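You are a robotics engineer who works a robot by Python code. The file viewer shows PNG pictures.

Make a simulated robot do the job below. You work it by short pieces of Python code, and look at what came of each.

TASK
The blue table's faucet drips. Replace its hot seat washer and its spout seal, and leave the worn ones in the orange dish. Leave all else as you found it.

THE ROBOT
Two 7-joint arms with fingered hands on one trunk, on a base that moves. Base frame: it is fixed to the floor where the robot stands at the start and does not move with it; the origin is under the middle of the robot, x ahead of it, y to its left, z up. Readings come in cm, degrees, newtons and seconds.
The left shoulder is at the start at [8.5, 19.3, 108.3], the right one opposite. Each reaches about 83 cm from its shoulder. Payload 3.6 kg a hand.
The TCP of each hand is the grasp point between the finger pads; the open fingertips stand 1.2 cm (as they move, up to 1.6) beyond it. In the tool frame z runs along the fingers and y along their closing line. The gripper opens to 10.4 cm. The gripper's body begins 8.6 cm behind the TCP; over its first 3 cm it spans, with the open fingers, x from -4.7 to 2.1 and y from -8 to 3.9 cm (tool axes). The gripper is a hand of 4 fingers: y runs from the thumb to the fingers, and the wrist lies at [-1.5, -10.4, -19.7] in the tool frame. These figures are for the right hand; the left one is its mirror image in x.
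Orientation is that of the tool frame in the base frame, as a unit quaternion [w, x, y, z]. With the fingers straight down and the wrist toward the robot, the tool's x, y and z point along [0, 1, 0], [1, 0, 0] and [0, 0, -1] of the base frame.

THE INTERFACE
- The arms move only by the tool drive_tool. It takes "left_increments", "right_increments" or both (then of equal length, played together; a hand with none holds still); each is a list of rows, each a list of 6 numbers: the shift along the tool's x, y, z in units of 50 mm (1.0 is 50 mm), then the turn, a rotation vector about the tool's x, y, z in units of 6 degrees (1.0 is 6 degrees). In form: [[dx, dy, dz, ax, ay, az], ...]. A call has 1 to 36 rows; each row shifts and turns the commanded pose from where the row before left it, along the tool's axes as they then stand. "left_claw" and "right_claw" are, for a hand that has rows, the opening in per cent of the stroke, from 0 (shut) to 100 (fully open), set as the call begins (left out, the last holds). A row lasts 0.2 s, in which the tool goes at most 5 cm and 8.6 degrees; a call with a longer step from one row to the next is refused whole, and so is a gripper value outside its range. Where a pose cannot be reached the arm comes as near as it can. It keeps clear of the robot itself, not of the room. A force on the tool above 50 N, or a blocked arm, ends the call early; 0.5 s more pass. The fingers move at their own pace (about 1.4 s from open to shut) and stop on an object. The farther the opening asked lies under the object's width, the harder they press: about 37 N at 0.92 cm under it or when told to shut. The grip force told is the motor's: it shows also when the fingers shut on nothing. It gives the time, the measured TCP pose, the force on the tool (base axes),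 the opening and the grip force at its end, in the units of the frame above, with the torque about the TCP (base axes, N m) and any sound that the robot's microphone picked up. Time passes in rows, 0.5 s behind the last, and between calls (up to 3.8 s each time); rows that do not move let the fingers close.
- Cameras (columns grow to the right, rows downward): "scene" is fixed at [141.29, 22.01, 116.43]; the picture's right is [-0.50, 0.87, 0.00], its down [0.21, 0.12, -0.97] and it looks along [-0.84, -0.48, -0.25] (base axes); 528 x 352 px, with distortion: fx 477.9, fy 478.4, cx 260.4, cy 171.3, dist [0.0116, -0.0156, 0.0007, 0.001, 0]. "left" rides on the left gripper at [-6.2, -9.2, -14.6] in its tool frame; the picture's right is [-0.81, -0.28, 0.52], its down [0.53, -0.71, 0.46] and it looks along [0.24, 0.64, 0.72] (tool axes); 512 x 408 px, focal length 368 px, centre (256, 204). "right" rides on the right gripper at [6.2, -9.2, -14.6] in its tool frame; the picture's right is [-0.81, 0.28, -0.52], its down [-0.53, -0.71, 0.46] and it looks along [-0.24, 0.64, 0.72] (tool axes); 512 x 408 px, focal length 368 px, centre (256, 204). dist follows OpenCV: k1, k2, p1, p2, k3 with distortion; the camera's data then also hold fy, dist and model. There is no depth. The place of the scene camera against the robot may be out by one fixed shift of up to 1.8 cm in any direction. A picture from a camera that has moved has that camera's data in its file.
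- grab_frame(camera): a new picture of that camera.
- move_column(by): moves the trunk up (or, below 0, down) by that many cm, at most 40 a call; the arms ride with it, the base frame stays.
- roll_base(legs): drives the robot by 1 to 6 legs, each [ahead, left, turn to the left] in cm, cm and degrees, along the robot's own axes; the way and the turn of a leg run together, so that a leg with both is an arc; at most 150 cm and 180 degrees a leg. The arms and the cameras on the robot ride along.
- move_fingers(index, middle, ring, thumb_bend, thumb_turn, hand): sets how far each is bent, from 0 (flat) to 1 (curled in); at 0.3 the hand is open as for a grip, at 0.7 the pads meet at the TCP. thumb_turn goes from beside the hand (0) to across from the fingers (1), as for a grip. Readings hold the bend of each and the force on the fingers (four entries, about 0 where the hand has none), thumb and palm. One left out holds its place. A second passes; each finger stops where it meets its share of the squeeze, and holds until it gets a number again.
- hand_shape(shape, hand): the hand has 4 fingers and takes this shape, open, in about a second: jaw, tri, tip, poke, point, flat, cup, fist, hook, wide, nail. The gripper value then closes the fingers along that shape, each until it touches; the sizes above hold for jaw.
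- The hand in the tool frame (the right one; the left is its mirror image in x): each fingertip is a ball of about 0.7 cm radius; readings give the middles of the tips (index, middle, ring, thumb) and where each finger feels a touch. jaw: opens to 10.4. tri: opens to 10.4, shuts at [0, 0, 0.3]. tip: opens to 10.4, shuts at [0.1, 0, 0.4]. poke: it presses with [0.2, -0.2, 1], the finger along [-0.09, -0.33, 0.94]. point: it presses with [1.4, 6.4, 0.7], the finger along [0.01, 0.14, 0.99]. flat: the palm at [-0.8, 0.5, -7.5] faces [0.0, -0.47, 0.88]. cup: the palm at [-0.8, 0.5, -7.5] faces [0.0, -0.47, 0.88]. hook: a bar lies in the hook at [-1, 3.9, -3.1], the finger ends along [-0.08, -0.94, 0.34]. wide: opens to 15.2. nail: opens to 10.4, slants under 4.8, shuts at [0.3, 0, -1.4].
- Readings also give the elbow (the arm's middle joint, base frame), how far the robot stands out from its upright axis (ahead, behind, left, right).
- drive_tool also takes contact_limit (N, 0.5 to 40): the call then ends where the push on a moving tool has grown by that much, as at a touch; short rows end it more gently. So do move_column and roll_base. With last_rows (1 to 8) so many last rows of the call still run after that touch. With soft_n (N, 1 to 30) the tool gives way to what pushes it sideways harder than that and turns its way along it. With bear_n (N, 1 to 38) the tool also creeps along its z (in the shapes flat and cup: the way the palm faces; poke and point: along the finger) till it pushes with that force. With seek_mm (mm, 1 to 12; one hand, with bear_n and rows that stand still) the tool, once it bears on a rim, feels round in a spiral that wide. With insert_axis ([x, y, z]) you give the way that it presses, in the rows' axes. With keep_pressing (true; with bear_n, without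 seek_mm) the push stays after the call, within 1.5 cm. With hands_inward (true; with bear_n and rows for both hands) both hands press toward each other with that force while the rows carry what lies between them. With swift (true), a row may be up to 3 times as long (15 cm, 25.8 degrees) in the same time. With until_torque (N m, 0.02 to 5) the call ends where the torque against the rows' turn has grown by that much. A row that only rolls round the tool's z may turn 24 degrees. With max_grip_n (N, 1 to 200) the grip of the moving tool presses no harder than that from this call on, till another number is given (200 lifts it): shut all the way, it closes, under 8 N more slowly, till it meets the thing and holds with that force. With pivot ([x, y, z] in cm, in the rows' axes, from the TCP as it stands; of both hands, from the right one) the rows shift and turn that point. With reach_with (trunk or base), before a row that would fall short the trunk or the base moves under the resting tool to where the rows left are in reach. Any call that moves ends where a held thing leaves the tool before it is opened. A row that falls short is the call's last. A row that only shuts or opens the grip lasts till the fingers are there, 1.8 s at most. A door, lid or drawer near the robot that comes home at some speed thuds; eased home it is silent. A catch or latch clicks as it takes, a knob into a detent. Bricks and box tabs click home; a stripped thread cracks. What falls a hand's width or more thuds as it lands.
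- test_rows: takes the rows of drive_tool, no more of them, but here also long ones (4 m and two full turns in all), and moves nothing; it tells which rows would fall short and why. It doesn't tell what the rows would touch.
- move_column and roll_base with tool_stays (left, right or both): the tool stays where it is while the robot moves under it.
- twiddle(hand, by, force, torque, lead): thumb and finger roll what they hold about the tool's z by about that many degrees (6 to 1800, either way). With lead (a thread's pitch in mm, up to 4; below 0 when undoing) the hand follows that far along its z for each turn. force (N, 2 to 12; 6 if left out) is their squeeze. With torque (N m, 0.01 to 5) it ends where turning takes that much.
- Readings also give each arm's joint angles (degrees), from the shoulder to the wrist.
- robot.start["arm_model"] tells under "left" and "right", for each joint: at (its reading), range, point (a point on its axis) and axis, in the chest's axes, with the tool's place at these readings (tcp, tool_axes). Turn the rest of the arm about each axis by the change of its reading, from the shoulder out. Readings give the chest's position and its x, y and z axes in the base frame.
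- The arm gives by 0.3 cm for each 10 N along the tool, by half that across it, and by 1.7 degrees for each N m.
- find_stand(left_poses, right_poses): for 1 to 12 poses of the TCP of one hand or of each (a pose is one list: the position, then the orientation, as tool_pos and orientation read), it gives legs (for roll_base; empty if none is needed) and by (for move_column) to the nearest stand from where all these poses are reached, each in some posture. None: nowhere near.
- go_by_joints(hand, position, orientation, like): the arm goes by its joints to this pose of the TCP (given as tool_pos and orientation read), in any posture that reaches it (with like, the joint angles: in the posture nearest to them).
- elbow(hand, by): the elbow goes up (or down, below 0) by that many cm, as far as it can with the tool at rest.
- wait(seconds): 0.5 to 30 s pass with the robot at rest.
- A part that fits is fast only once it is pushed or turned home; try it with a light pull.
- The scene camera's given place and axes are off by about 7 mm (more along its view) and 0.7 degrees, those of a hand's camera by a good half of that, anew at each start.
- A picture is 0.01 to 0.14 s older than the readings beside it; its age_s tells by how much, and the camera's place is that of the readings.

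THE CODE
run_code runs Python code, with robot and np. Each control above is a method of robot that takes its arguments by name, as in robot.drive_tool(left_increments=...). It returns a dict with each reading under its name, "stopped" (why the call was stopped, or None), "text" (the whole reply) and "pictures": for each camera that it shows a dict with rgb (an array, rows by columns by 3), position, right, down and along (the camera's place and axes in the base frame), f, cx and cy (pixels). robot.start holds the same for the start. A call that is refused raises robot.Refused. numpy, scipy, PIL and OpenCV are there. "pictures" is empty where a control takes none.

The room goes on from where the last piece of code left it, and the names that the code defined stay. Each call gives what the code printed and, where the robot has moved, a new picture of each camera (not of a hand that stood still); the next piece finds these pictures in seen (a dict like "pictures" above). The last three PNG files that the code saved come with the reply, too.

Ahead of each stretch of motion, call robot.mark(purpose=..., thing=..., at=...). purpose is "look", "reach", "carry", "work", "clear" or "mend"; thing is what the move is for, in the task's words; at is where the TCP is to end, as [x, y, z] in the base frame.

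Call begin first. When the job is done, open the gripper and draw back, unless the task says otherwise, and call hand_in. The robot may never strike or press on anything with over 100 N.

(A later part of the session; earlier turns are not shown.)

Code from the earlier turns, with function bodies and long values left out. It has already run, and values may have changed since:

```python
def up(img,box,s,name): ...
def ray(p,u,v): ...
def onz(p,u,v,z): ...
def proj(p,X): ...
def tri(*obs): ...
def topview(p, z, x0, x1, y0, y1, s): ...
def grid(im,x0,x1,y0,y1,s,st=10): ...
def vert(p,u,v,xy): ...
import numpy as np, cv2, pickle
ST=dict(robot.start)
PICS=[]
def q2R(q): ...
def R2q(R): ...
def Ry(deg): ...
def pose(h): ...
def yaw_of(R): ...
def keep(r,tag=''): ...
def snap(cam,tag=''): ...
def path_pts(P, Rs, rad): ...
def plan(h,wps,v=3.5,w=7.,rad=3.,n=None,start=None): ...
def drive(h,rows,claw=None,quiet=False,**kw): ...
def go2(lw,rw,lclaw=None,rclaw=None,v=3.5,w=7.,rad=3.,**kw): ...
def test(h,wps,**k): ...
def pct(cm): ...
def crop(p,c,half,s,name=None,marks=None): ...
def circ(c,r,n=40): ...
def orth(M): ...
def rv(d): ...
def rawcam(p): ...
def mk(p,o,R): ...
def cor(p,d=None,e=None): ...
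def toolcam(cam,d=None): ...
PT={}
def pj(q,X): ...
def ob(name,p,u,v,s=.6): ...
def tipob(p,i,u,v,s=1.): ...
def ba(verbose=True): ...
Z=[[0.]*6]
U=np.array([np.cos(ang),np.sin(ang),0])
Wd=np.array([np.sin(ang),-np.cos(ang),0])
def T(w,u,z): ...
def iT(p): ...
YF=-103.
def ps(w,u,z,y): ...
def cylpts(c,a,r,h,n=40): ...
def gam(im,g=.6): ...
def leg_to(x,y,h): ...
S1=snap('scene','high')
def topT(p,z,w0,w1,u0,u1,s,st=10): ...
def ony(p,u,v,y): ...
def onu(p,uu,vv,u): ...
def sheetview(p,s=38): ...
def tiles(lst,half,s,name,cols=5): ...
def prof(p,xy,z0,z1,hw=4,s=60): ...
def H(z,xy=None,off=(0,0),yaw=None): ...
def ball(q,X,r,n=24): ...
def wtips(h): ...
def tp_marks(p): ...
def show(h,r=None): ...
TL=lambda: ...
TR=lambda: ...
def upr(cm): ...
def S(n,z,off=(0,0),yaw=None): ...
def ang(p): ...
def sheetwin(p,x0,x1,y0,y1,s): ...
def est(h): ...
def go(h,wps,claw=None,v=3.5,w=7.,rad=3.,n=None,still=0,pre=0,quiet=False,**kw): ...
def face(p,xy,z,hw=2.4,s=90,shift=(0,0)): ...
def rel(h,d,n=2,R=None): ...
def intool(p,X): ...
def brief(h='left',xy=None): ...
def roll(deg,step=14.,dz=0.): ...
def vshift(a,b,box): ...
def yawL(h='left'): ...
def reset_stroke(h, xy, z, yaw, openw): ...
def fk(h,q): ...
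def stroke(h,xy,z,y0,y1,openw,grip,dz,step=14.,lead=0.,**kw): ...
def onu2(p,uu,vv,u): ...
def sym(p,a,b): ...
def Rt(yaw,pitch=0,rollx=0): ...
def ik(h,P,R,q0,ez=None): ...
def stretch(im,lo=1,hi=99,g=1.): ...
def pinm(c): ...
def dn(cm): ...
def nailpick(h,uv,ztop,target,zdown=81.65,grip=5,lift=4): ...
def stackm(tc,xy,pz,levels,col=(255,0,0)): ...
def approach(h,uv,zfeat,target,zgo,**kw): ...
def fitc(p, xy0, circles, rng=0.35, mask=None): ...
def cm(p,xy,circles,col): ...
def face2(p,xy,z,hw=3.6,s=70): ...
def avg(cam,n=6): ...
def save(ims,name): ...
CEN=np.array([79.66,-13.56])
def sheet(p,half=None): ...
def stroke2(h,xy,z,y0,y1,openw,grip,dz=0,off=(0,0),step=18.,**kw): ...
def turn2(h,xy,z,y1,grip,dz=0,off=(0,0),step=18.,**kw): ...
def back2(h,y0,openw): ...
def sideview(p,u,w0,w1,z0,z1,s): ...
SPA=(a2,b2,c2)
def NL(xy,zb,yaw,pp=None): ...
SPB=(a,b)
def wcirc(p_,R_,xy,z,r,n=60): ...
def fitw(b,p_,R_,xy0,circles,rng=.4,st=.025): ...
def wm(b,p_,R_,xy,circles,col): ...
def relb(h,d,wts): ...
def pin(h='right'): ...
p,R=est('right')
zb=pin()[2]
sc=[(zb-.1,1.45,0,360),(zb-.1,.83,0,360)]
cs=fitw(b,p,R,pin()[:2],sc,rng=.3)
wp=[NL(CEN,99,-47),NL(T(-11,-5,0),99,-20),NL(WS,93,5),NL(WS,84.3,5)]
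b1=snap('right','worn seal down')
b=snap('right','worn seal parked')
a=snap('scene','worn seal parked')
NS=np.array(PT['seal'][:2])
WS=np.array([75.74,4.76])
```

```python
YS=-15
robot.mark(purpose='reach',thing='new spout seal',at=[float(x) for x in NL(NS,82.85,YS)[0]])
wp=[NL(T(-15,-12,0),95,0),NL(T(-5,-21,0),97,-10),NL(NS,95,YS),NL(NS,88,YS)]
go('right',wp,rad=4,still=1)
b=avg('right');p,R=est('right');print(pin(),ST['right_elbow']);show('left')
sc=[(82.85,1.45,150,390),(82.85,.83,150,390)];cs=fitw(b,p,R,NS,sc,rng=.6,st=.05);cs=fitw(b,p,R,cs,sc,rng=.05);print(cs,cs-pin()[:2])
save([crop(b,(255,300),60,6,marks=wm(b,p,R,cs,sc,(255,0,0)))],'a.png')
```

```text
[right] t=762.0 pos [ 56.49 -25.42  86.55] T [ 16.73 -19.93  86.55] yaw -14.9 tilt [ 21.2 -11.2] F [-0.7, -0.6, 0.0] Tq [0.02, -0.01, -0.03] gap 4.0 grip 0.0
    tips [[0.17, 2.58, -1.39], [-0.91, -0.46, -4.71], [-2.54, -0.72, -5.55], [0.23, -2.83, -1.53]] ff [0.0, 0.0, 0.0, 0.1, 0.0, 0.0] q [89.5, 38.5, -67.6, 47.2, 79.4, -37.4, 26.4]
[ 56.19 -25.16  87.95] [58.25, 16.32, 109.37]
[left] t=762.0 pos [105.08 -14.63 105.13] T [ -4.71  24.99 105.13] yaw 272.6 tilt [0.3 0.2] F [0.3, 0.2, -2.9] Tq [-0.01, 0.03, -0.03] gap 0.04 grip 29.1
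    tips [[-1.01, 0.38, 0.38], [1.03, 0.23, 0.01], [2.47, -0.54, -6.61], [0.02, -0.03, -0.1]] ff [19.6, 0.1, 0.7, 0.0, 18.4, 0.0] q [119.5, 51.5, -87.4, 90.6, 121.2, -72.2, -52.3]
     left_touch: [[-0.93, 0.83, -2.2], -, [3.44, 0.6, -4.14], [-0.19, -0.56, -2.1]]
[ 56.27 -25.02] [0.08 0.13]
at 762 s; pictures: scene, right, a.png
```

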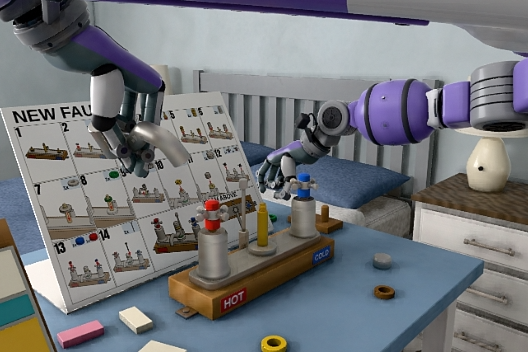

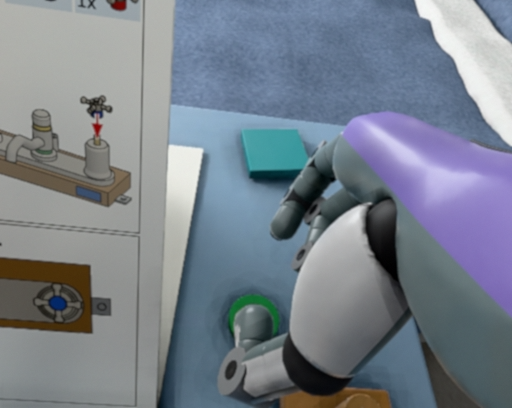

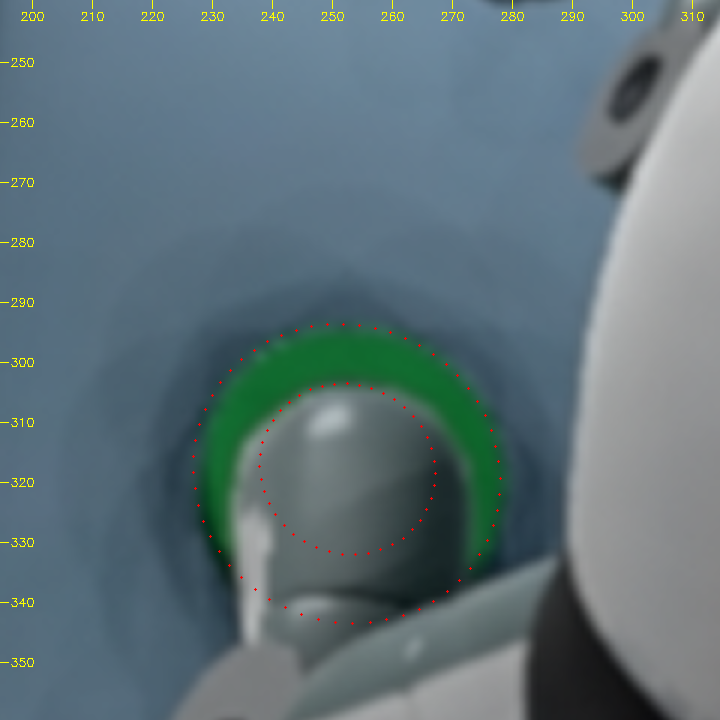

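```python
d=np.array([cs[0]-.03,cs[1]+.02,83.45])-pin()
drive('right',relb('right',[d[0],d[1],-.8],[1])+relb('right',[0,0,d[2]+.8],[1.3,1.3,.8,.4]),contact_limit=3,quiet=True);print(pin(),ST['stopped'])
b0=snap('right','at new seal');p,R=est('right');cs=fitw(b0,p,R,pin()[:2],[(82.85,1.42,150,390),(82.85,.83,0,360)],rng=.35);d=cs-pin()[:2]-np.array([0,0]);print('off',d)
d=np.clip(d,-.3,.3)
drive('right',relb('right',[d[0],d[1],-.2],[1])+relb('right',[0,0,-.7],[1]*6),contact_limit=2.5,quiet=True);brief('right',NS);print(pin(),ST['right_contact_force'])
b1=snap('right','nails down')
save([crop(b0,(265,275),55,5,marks=wm(b0,p,R,cs,sc,(255,0,0))),crop(b1,(265,275),55,5)],'a.png')
```

```text
[ 56.07 -25.    83.48] None
off [0.08 0.02]
yaw -15.0 z 81.34 axis@tool [-0.38  0.13] Ftool [-0.01  0.42 -1.88] Tz 0.02 about axis 0.02 tips [[0.17, 2.58, -1.39], [0.23, -2.83, -1.53]] ff [0.4, 0.1, 0.1, 0.0, 1.6] g 0.0  []
[ 56.28 -24.99  82.74] [-0.9, 0.0, 1.7]
at 766 s; pictures: scene, right, a.png
```

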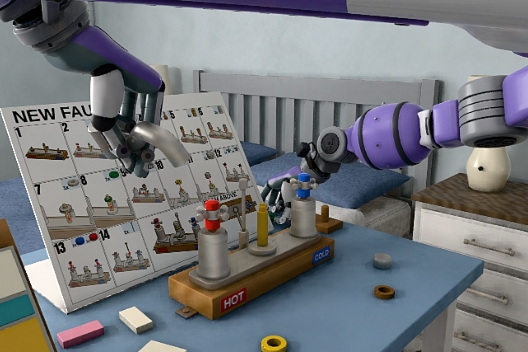

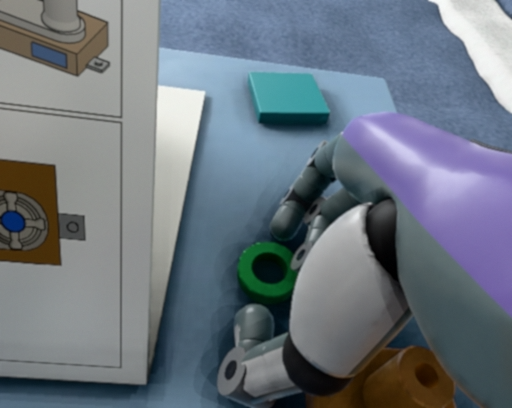

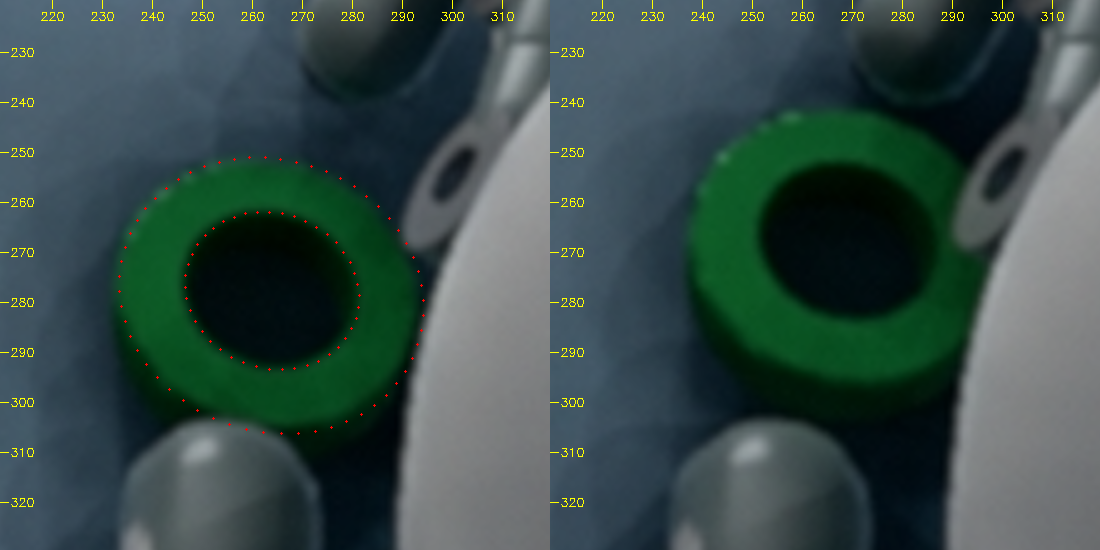

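```python
R=est('right')[1];xh=R[:,0].copy();xh[2]=0;xh/=np.linalg.norm(xh)
drive('right',relb('right',-.08*xh,[1])+Z*5,claw=0,max_grip_n=6,quiet=True);brief('right',NS);print(pin(),ST['right_contact_force'],ST.get('right_touch'))
b1=snap('right','new seal gripped');ZG=pin()[2]
robot.mark(purpose='carry',thing='new spout seal',at=[float(x) for x in NL(CEN,88.1,-47)[0]])
drive('right',relb('right',[0,0,3.2],[.6,.8,.9,.9]),quiet=True);brief('right',NS);print(ST.get('right_touch'))
b=snap('right','new seal lifted')
save([crop(b1,(265,275),55,5),crop(b,(265,275),55,5)],'a.png')
```

```text
yaw -15.0 z 81.35 axis@tool [-0.26  0.21] Ftool [ 1.16 -2.24 -2.65] Tz 0.07 about axis 0.08 tips [[0.3, 1.82, -1.38], [0.34, -2.08, -1.49]] ff [6.3, 0.0, 0.0, 0.0, 8.7] g 5.7  []
[ 56.23 -24.84  82.72] [1.0, 2.0, 2.9] [[0.28, 1.48, -1.2], None, None, [0.08, -1.63, -1.14]]
yaw -15.0 z 84.53 axis@tool [-0.29  0.11] Ftool [-0.63  0.83 -0.84] Tz 0.01 about axis 0.01 tips [[0.21, 1.78, -1.32], [0.2, -2.18, -1.43]] ff [2.9, 0.0, 0.1, 0.1, 3.0] g 2.2  []
[[0.29, 1.25, -1.32], None, None, [0.13, -1.66, -1.45]]
at 769 s; pictures: scene, right, a.png
```

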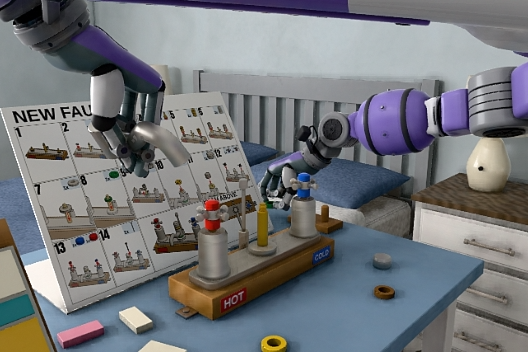

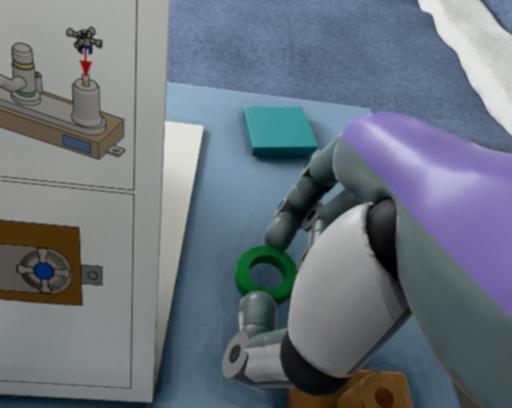

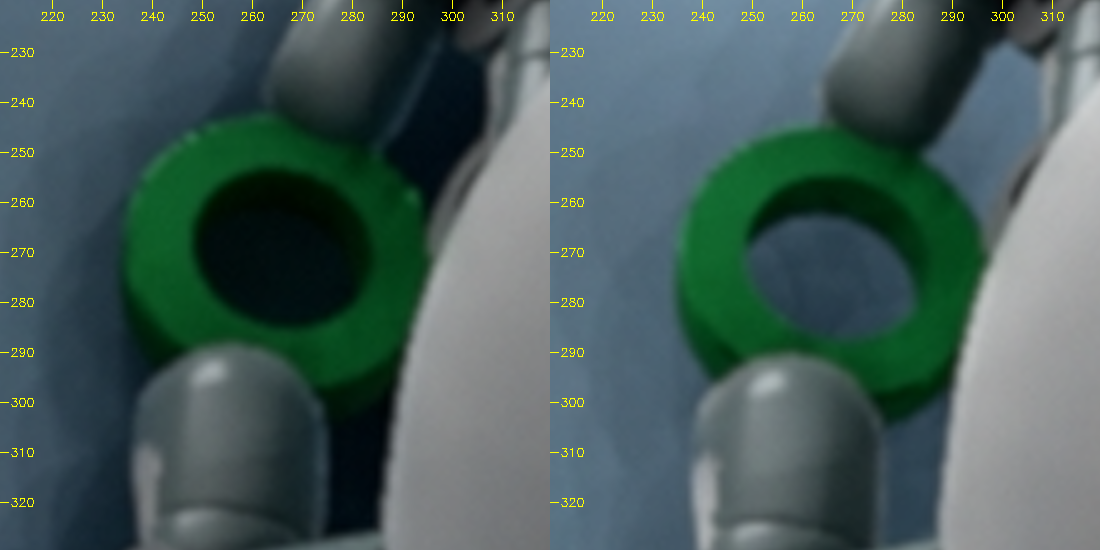

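```python
wp=[NL(NS,94,YS),NL(T(5,-20,0),101.5,-22),NL(T(-1,-8,0),102,-40),NL(CEN,101,-47),NL(CEN,95.8,-47)]
go('right',wp,rad=3.5,v=3.,still=1)
a=avg('scene');b=avg('right');p,R=est('right');P=pin();print(P,ST.get('right_touch'))
sc=[(P[2]+.03,1.43,0,360),(P[2]+.03,.83,0,360)];cs=fitw(b,p,R,P[:2],sc,rng=.3);print('seal',cs,cs-P[:2])
pc=[(94.0,.55,0,360)]
save([prof(a,CEN,91,99,3,80),crop(b,(265,280),45,8,marks=wm(b,p,R,cs,sc,(255,0,0))+wm(b,p,R,CEN,pc+[(92.85,.78)],(0,255,255)))],'a.png')
```

```text
[right] t=772.7 pos [ 79.73 -13.88  94.54] T [ 0.26  0.12 94.54] yaw -47.2 tilt [ 12.2 -21.1] F [-0.2, 0.6, -0.6] Tq [0.02, -0.02, -0.03] gap 2.44 grip 2.6
    tips [[0.36, 1.83, -1.39], [-0.84, -0.25, -5.37], [-2.48, -0.58, -6.16], [0.2, -2.18, -1.43]] ff [2.9, 0.0, 0.0, 0.1, 3.0, 0.0] q [92.9, 36.1, -79.6, 114.4, 28.6, -96.6, 128.5]
     right_touch: [[0.45, 1.23, -1.32], -, -, [0.06, -1.66, -1.33]]
[ 79.66 -13.57  95.92] [[0.45, 1.23, -1.32], None, None, [0.06, -1.66, -1.33]]
seal [ 79.78 -13.6 ] [ 0.12 -0.03]
at 773 s; pictures: scene, right, a.png
```

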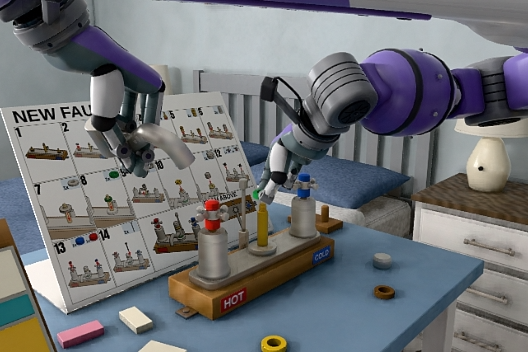

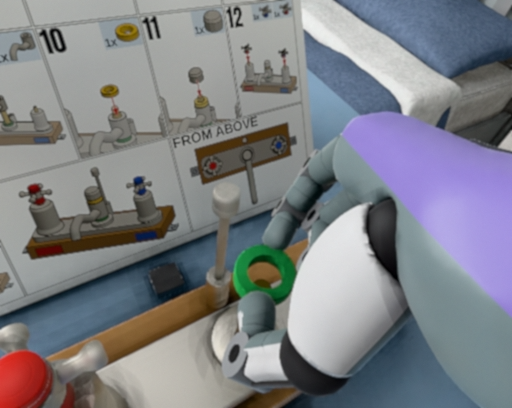

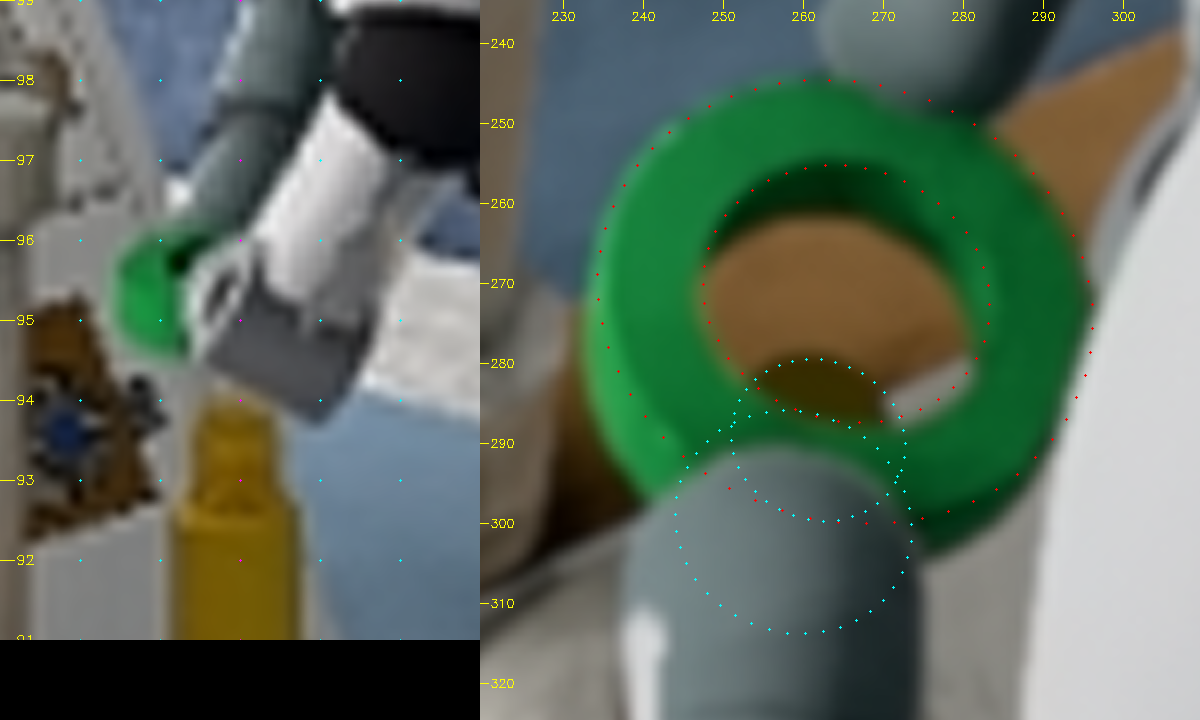

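```python
drive('right',relb('right',[-.11,.03,-.4],[1])+relb('right',[0,0,-1.65],[1,1,.7,.4])+Z,contact_limit=2,quiet=True);print(pin(),ST['stopped'],ST['right_contact_force'])
a=avg('scene');b=avg('right');p,R=est('right');P=pin()
sc=[(P[2]+.03,1.43,0,360),(P[2]+.03,.83,0,360)];cs=fitw(b,p,R,P[:2],sc,rng=.25);print('seal',cs,cs-P[:2])
cp=fitw(b,p,R,CEN,[(94.0,.55,0,360)],rng=.25);print('stud',cp,'diff',cp-cs)
save([prof(a,CEN,90,98,3,80),crop(b,(265,272),40,9,marks=wm(b,p,R,cs,sc,(255,0,0))+wm(b,p,R,cp,pc+[(92.85,.78)],(0,255,255)))],'a.png')
```

```text
[ 79.54 -13.55  93.9 ] None [0.3, -0.9, 0.7]
seal [ 79.66 -13.58] [ 0.12 -0.03]
stud [ 79.61 -13.61] diff [-0.05 -0.03]
at 774 s; pictures: scene, right, a.png
```

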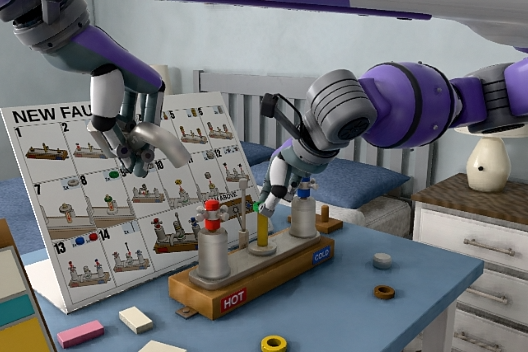

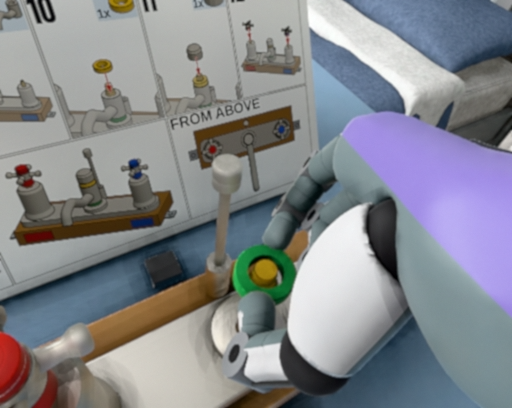

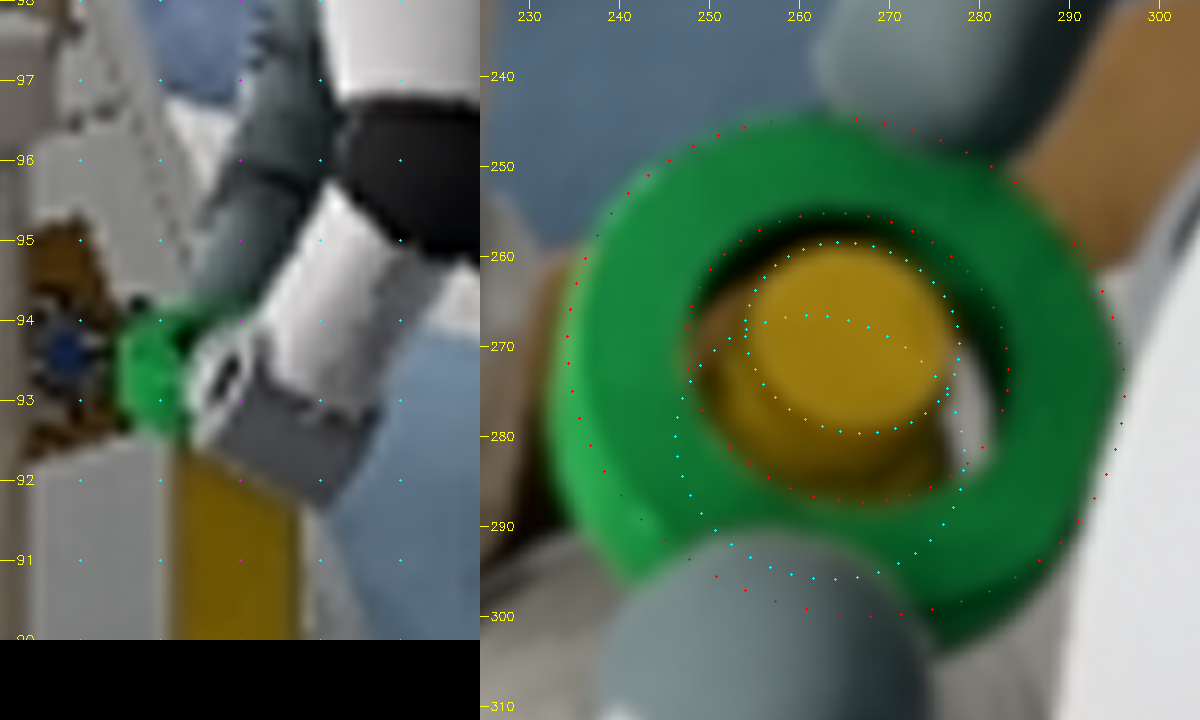

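```python
drive('right',relb('right',[-.04,-.02,-.1],[1])+relb('right',[0,0,-1.1],[1]*6),contact_limit=2,quiet=True);print(pin(),ST['stopped'],ST['right_contact_force'],ST.get('right_touch'))
b0=snap('right','seal on post')
if not ST['stopped']:
    dz=pin()[2]-88.75
    drive('right',relb('right',[0,0,-dz],[.6,1,1,1,1,1,.6])+relb('right',[0,0,-.9],[1]*7),contact_limit=2.5,quiet=True);print(pin(),ST['stopped'],ST['right_contact_force'],ST.get('right_touch'))
a=avg('scene');b=avg('right')
save([prof(a,CEN,85,95,4,55),crop(b0,(265,265),50,5),crop(b,(265,265),50,5)],'a.png')
```

```text
[ 79.51 -13.56  92.68] None [0.1, 0.4, 0.4] [[0.31, 1.34, -1.18], None, None, [0.12, -1.6, -1.32]]
[ 79.62 -13.5   88.15] stopped in row 14 (right hand): the force on the tool changed by as much as was asked; the commanded pose now lies on the row's line, as far along as the tool got [0.2, 0.7, 0.5] [[0.3, 1.26, -1.31], None, None, [0.23, -1.47, -1.35]]
at 780 s; pictures: scene, right, a.png
```

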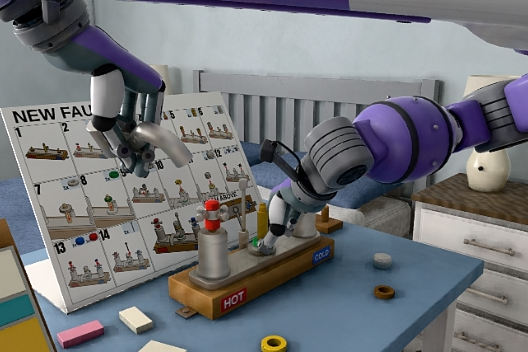

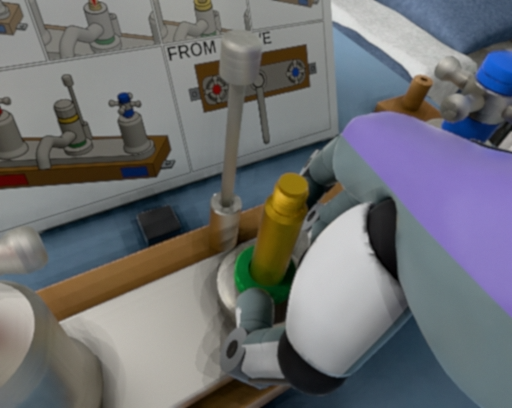

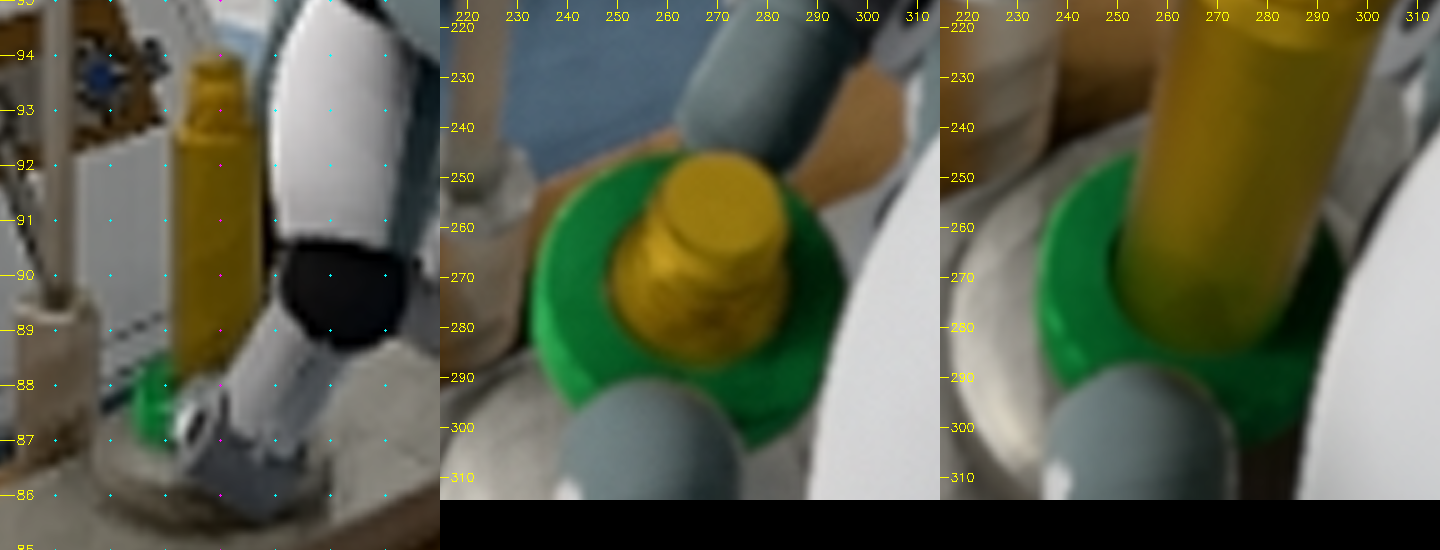

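```python
for (w,u,z,y) in [(-12,-22,102,40),(-12,-22,104,30),(-13,-21,103,25),(-12,-24,106,45)]:
    p_,R_=T(w,u,z),Ry(YF+y)
    print((w,u,z,y),[proj(toolcam('right'),R_.T@(X-p_)).round() for X in (T(0,0,88),T(0,0,94),T(0,0,100),T(-13,0,98))],iT(p_+R_@[6.2,-9.2,-14.6]))
```

```text
(-12, -22, 102, 40) [array([184., 101.]), array([207.,  62.]), array([235.,  12.]), array([76.,  9.])] [-23.03 -23.16 116.6 ]
(-12, -22, 104, 30) [array([139., 101.]), array([157.,  61.]), array([180.,   9.]), array([13., 32.])] [-23.07 -21.23 118.6 ]
(-13, -21, 103, 25) [array([134.,  96.]), array([152.,  53.]), array([175.,  -1.]), array([ 7., 33.])] [-23.96 -19.27 117.6 ]
(-12, -24, 106, 45) [array([183., 116.]), array([203.,  83.]), array([228.,  42.]), array([87., 36.])] [-22.89 -26.12 120.6 ]
at 780 s; pictures: none, as the robot has not moved
```

```python
RW=(T(-12,-22,105),Ry(YF+38))
robot.mark(purpose='clear',thing='new spout seal',at=[float(x) for x in RW[0]])
R=est('right')[1];xh=R[:,0].copy();xh[2]=0;xh/=np.linalg.norm(xh)
drive('right',Z*2+relb('right',np.array([0,0,.6])-.1*xh,[1])+relb('right',[0,0,6.5],[1.2,2,2,1.3]),claw=pct(4.0),contact_limit=4,quiet=True);print(pin(),ST['stopped'])
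go('right',[NL(CEN,101,-47),(T(-6,-10,104),Ry(YF-10)@rv([0,12,0])),RW],rad=4)
a=avg('scene',8);b=avg('left',8);c=avg('right');show('left')
save([prof(PICS[-2 if False else 0] if False else a,CEN,85,95,4,60),prof(SPA[0],CEN,85,95,4,60)],'a.png')
save([crop(SPB[1],(255,230),200,2),crop(b,(255,230),200,2)],'b.png')
SPC=(a,b,c)
```

```text
[ 79.59 -13.5   95.27] None
[right] t=787.9 pos [ 60.98   3.04 105.12] T [-12.01 -21.96 105.12] yaw 38.3 tilt [ 0.1 -0.1] F [-0.4, 0.3, -0.3] Tq [-0.01, 0.01, 0.03] gap 4.09 grip 0.1
    tips [[0.1, 2.66, -1.39], [-0.91, -0.46, -4.67], [-2.45, -0.76, -5.57], [0.26, -2.84, -1.51]] ff [0.1, 0.0, 0.0, 0.0, 0.0, 0.0] q [98.4, 90.6, -64.1, 119.8, 100.0, -60.8, -8.6]
[left] t=787.9 pos [105.08 -14.63 105.12] T [ -4.71  24.99 105.12] yaw 272.6 tilt [0.2 0.3] F [-0.2, -0.1, -2.1] Tq [-0.04, 0.04, -0.01] gap 0.0 grip 29.9
    tips [[-0.95, 0.38, 0.4], [1.03, 0.23, 0.01], [2.52, -0.44, -6.65], [0.01, 0.12, -0.19]] ff [17.4, 0.0, 0.6, 0.0, 17.0, 0.0] q [119.3, 51.5, -87.4, 90.5, 121.2, -72.1, -52.4]
     left_touch: [[-0.93, 1.03, -2.32], -, [3.41, 0.4, -4.22], [-0.08, -0.64, -2.22]]
at 788 s; pictures: scene, right, a.png, b.png
```

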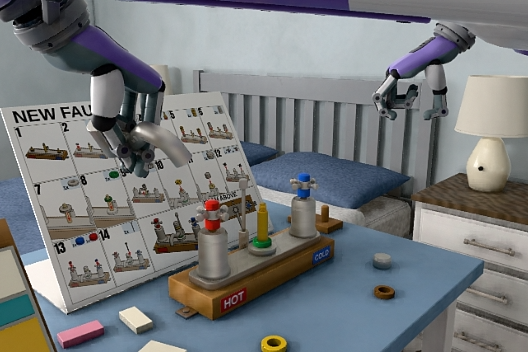

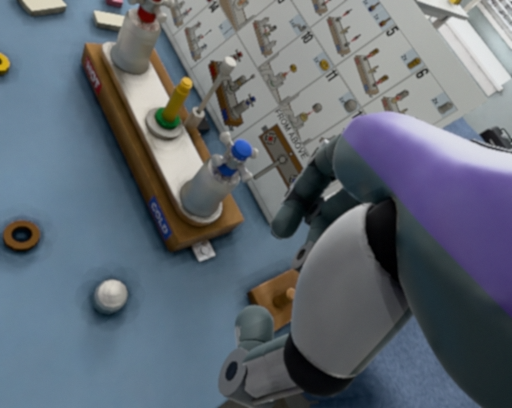

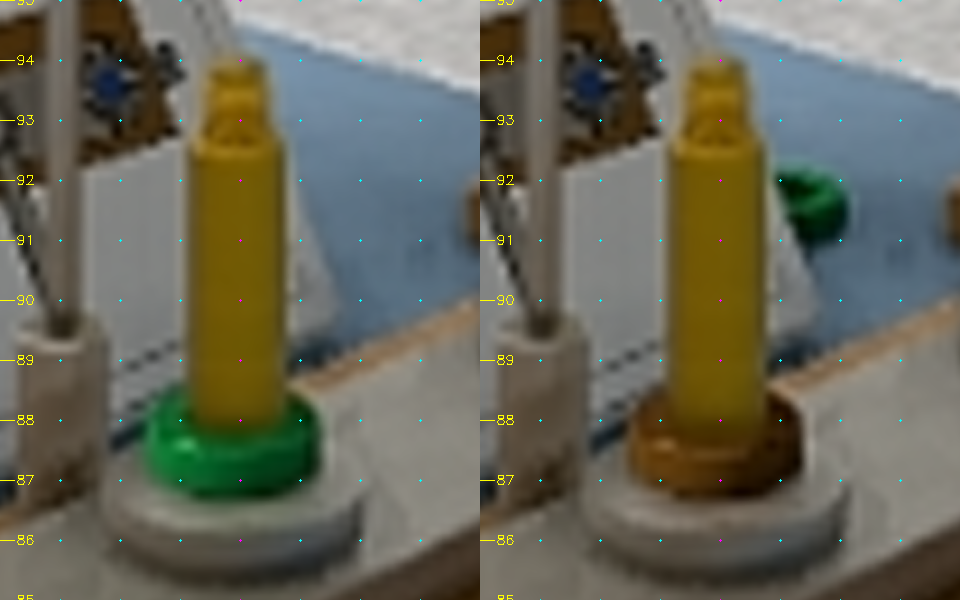

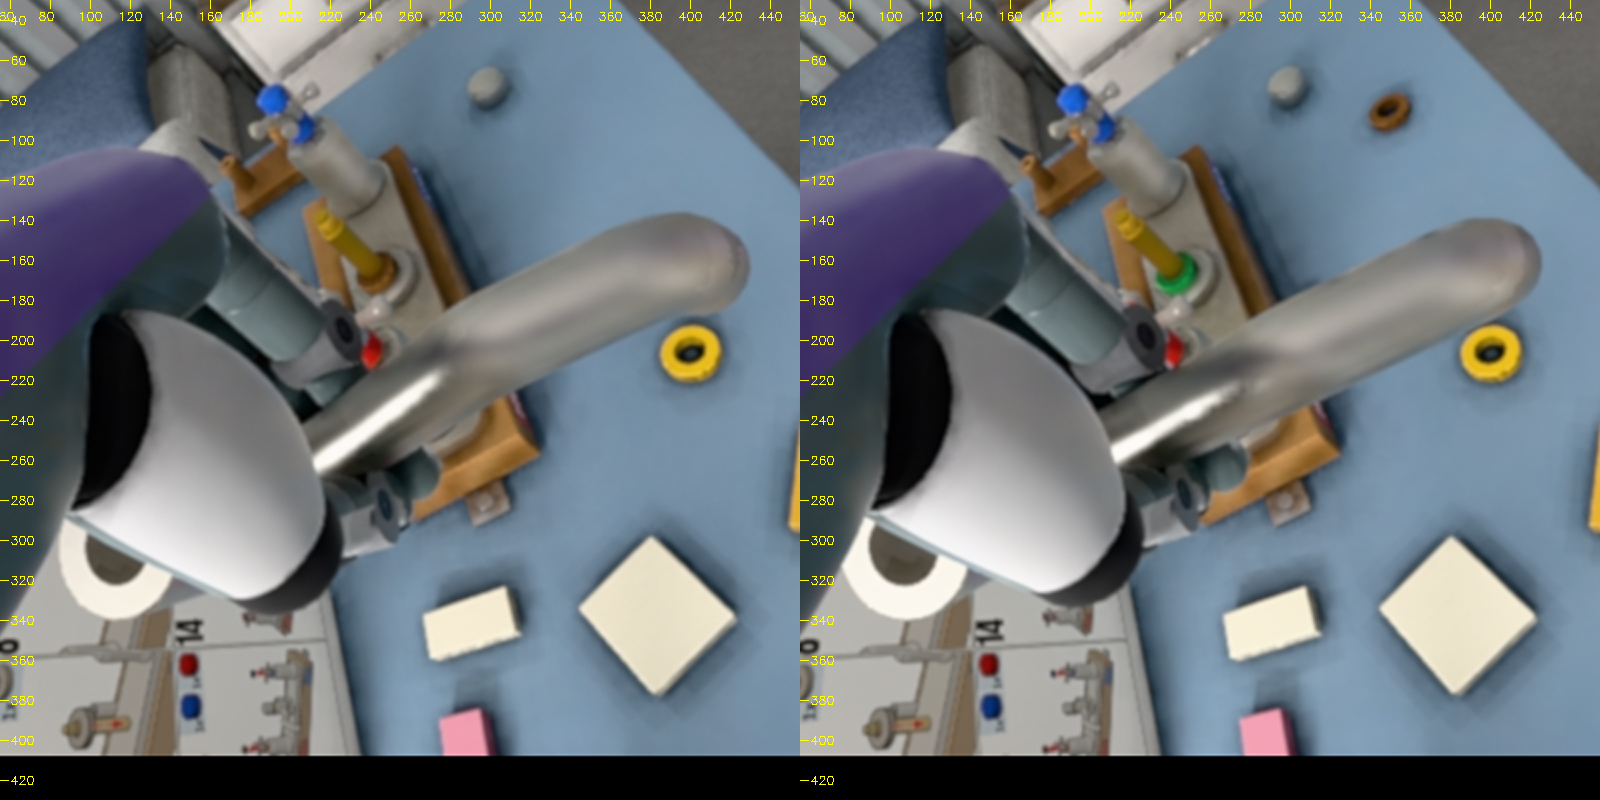

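```python
a,b,c=SPC
save([crop(a,(140,140),56,9)],'a.png');save([crop(b,(120,305),50,7),crop(b,(330,200),110,4)],'b.png')
save([crop(S1,(298,222),50,10)],'c.png')
```

```text
at 788 s; pictures: a.png, b.png, c.png
```

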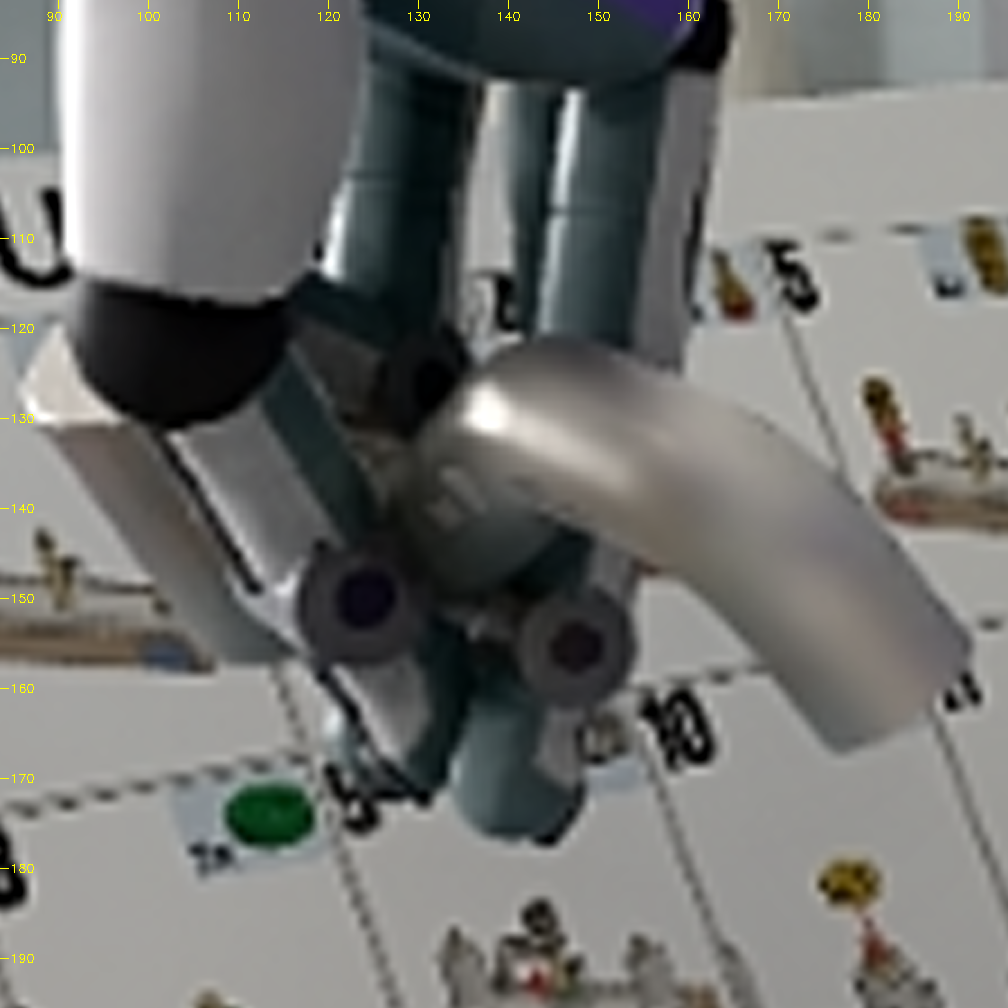

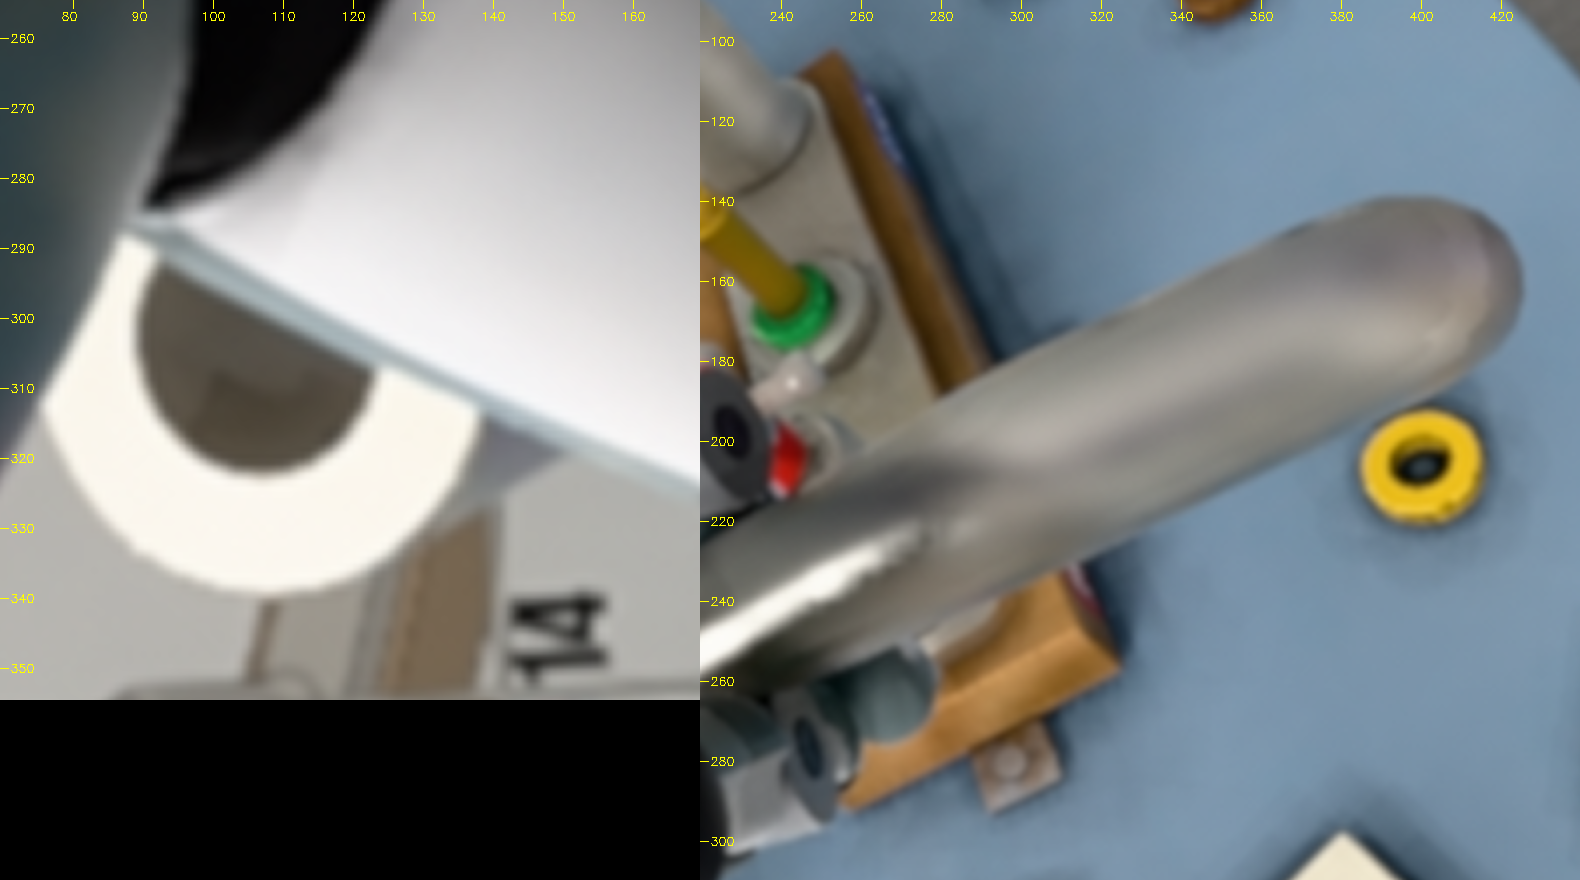

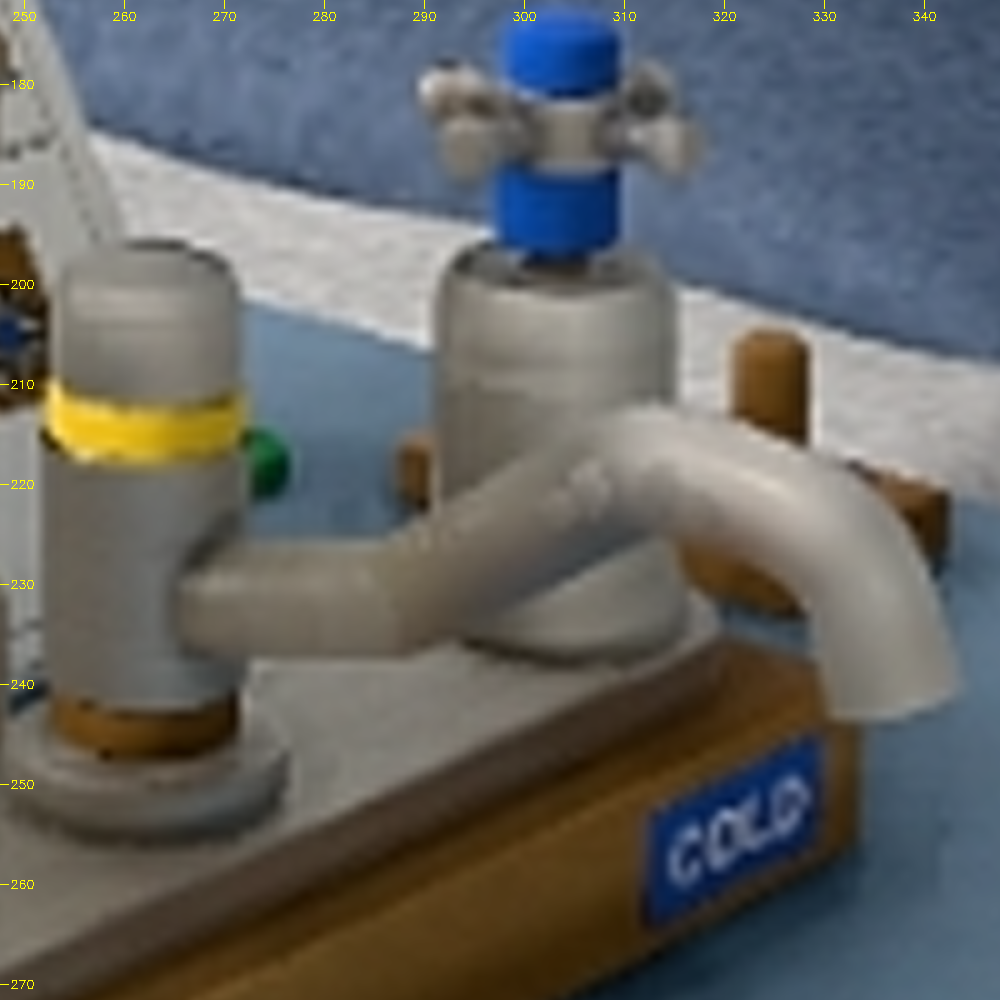

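```python
from scipy.optimize import least_squares
from scipy.spatial.transform import Rotation as Rot
def rays(p,pts):
    q=cor(p);return [ray(q,u,v) for u,v in pts]
def dense(cl,n=12):
    return np.vstack([np.linspace(cl[i],cl[i+1],n,endpoint=False) for i in range(len(cl)-1)]+[cl[-1:]])
def d_line(o,d,X): return np.linalg.norm(np.cross(X-o,d),axis=1).min()
S1pts=[(274,225.6),(285,225.3),(291,222.5),(298,218),(305,213.8),(313,212),(320,213.6),(328,216.8),(335,222.5),(339.5,230),(343.3,239.5),(274,237),(287,237.2),(295,233.5),(303,228.8),(312,223.6),(316,224.5),(322,227.5),(327.5,231.5),(329.5,237),(331,242.8)]
cl0=np.array([(1.5,1.8),(5,2.5),(9,5.5),(10.3,5.8),(11.9,5.4),(12.9,4.6),(13.5,3.3)])
ZH=88.15
R1=rays(S1,S1pts);tip1=rays(S1,[(337.3,241.3)])[0]
def cl3(c): return np.array([[x,0,z] for x,z in c])
RS0=np.stack([-Wd,-U,[0,0,1]],1);O0=np.array([*CEN,ZH])
def f(v):
    c=v[:-1].reshape(-1,2);X=dense(cl3(c),25)@RS0.T+O0
    return [d_line(o,d,X)-v[-1] for o,d in R1]+[d_line(*tip1,X[-1:])]+list(.15*(c-cl0).ravel())
r=least_squares(f,[*cl0.ravel(),.87]);CL=r.x[:-1].reshape(-1,2);RA=r.x[-1];print(CL,RA,np.abs(r.fun[:22]).max(),np.linalg.det(RS0))
CD=dense(cl3(CL),25)
def resid(O,Rs,obs):
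    X=CD@Rs.T+O;ax=Rs[:,2];out=[]
    for kind,rs in obs:
        for o,d in rs:
            if kind=='arm': out.append(d_line(o,d,X)-RA)
            elif kind=='tip': out.append(d_line(o,d,X[-1:]))
            elif kind=='side': n=np.cross(d,ax);n/=np.linalg.norm(n);out.append(abs((O-o)@n)-1.56)
            else:
                h,rr={'hole':(4,.85),'top':(4,1.56),'bot':(0,1.56)}[kind];out.append(d_line(o,d,circ([0,0,h],rr,200)@Rs.T+O))
    return out
obs=[('arm',rays(a,[(131,127.5),(137,122.8),(145,120.7),(153,122.3),(160,125.2),(168,129.8),(176,137),(184,146),(191,155),(148,142),(155,145.5),(161,149.5),(168,157),(176.5,166.5)])),('tip',rays(a,[(184,161.5)])),
('side',rays(a,[(87.5,130.5),(96,141),(104,152.5)])),('bot',rays(a,[(109,157.2),(114,157.3)])),('top',rays(a,[(85.8,127.5),(90,120.5),(90,130.8),(96,130.8)])),
('hole',rays(b,[(92.3,291.5),(88.8,301),(91,312),(97,319.5),(107,322.7),(116,320),(121.5,314),(123.5,307.5)])),('top',rays(b,[(75.8,313),(82,326),(91,334.5),(107,339.7),(120,336.7),(131,328),(138.5,313.5)])),('side',rays(b,[(131,330),(142,324.7),(151,320)])),
('arm',rays(b,[(240,213),(260,201),(290,184),(330,164.5),(370,145.5),(397,138.5),(415,144),(425.5,161),(418,177),(400,188.5),(360,207.5),(310,231),(270,250.5),(250,257)]))]
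p,R=est('left')
def fitsp(obs,O_,R_):
    r=least_squares(lambda v:resid(O_+v[:3],Rot.from_rotvec(v[3:]).as_matrix()@R_,obs),np.zeros(6),loss='soft_l1',f_scale=.1,diff_step=None,x_scale=[1,1,1,.1,.1,.1])
    return O_+r.x[:3],Rot.from_rotvec(r.x[3:]).as_matrix()@R_,r
Ri=Rot.from_rotvec(np.radians(-33)*Wd).as_matrix()@RS0
if Ri[:,2]@U<0: Ri=Rot.from_rotvec(np.radians(33)*Wd).as_matrix()@RS0
O,Rs,r=fitsp(obs,p+R@[4.5,1.2,-.8],Ri);print('rms',np.sqrt(np.mean(r.fun**2)),np.round(r.fun,2))
SO=R.T@(O-p);SR=R.T@Rs;print('hub bottom in tool',SO,'axes in tool',SR,'hub axis in table',Rs[:,2]@Wd,Rs[:,2]@U,'arm dir',Rs[:,0]@Wd,Rs[:,0]@U,Rs[2,0])
def spm(pic,O,Rs):
    q=cor(pic);return [(proj(q,circ([0,0,4],1.56,40)@Rs.T+O),(255,0,0)),(proj(q,circ([0,0,4],.85,24)@Rs.T+O),(255,0,0)),(proj(q,circ([0,0,0],1.56,40)@Rs.T+O),(0,255,0)),(proj(q,CD[::4]@Rs.T+O),(0,255,255))]
save([crop(a,(140,140),56,6,marks=spm(a,O,Rs)),crop(b,(250,230),180,2,marks=spm(b,O,Rs))],'a.png')
```

```text
[[ 1.54  1.61]
 [ 4.99  2.52]
 [ 9.03  5.62]
 [10.21  5.73]
 [11.9   5.5 ]
 [12.81  4.96]
 [13.6   3.36]] 0.8201452147137975 0.05017907903074126 1.0
rms 0.08826382117475845 [ 0.11 -0.09 -0.04  0.03  0.08  0.05  0.    0.02 -0.    0.12  0.1   0.05
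  0.06  0.02  0.16  0.11  0.01  0.    0.04  0.05  0.09  0.12  0.13  0.15
  0.06  0.07  0.05  0.03  0.01  0.04  0.05  0.06  0.07  0.06  0.05  0.02
  0.03  0.04  0.03 -0.05 -0.01  0.01  0.14  0.11  0.11  0.1   0.15  0.22
  0.2   0.21  0.09  0.05  0.05  0.05  0.09 -0.01]
hub bottom in tool [ 5.41  2.11 -0.65] axes in tool [[-0.99 -0.11 -0.1 ]
 [-0.04  0.84 -0.55]
 [ 0.14 -0.54 -0.83]] hub axis in table -0.11870618809301683 0.5410825297554005 arm dir -0.9907715198346906 -0.009297254782978251 -0.13522335795992338
at 788 s; pictures: a.png
```

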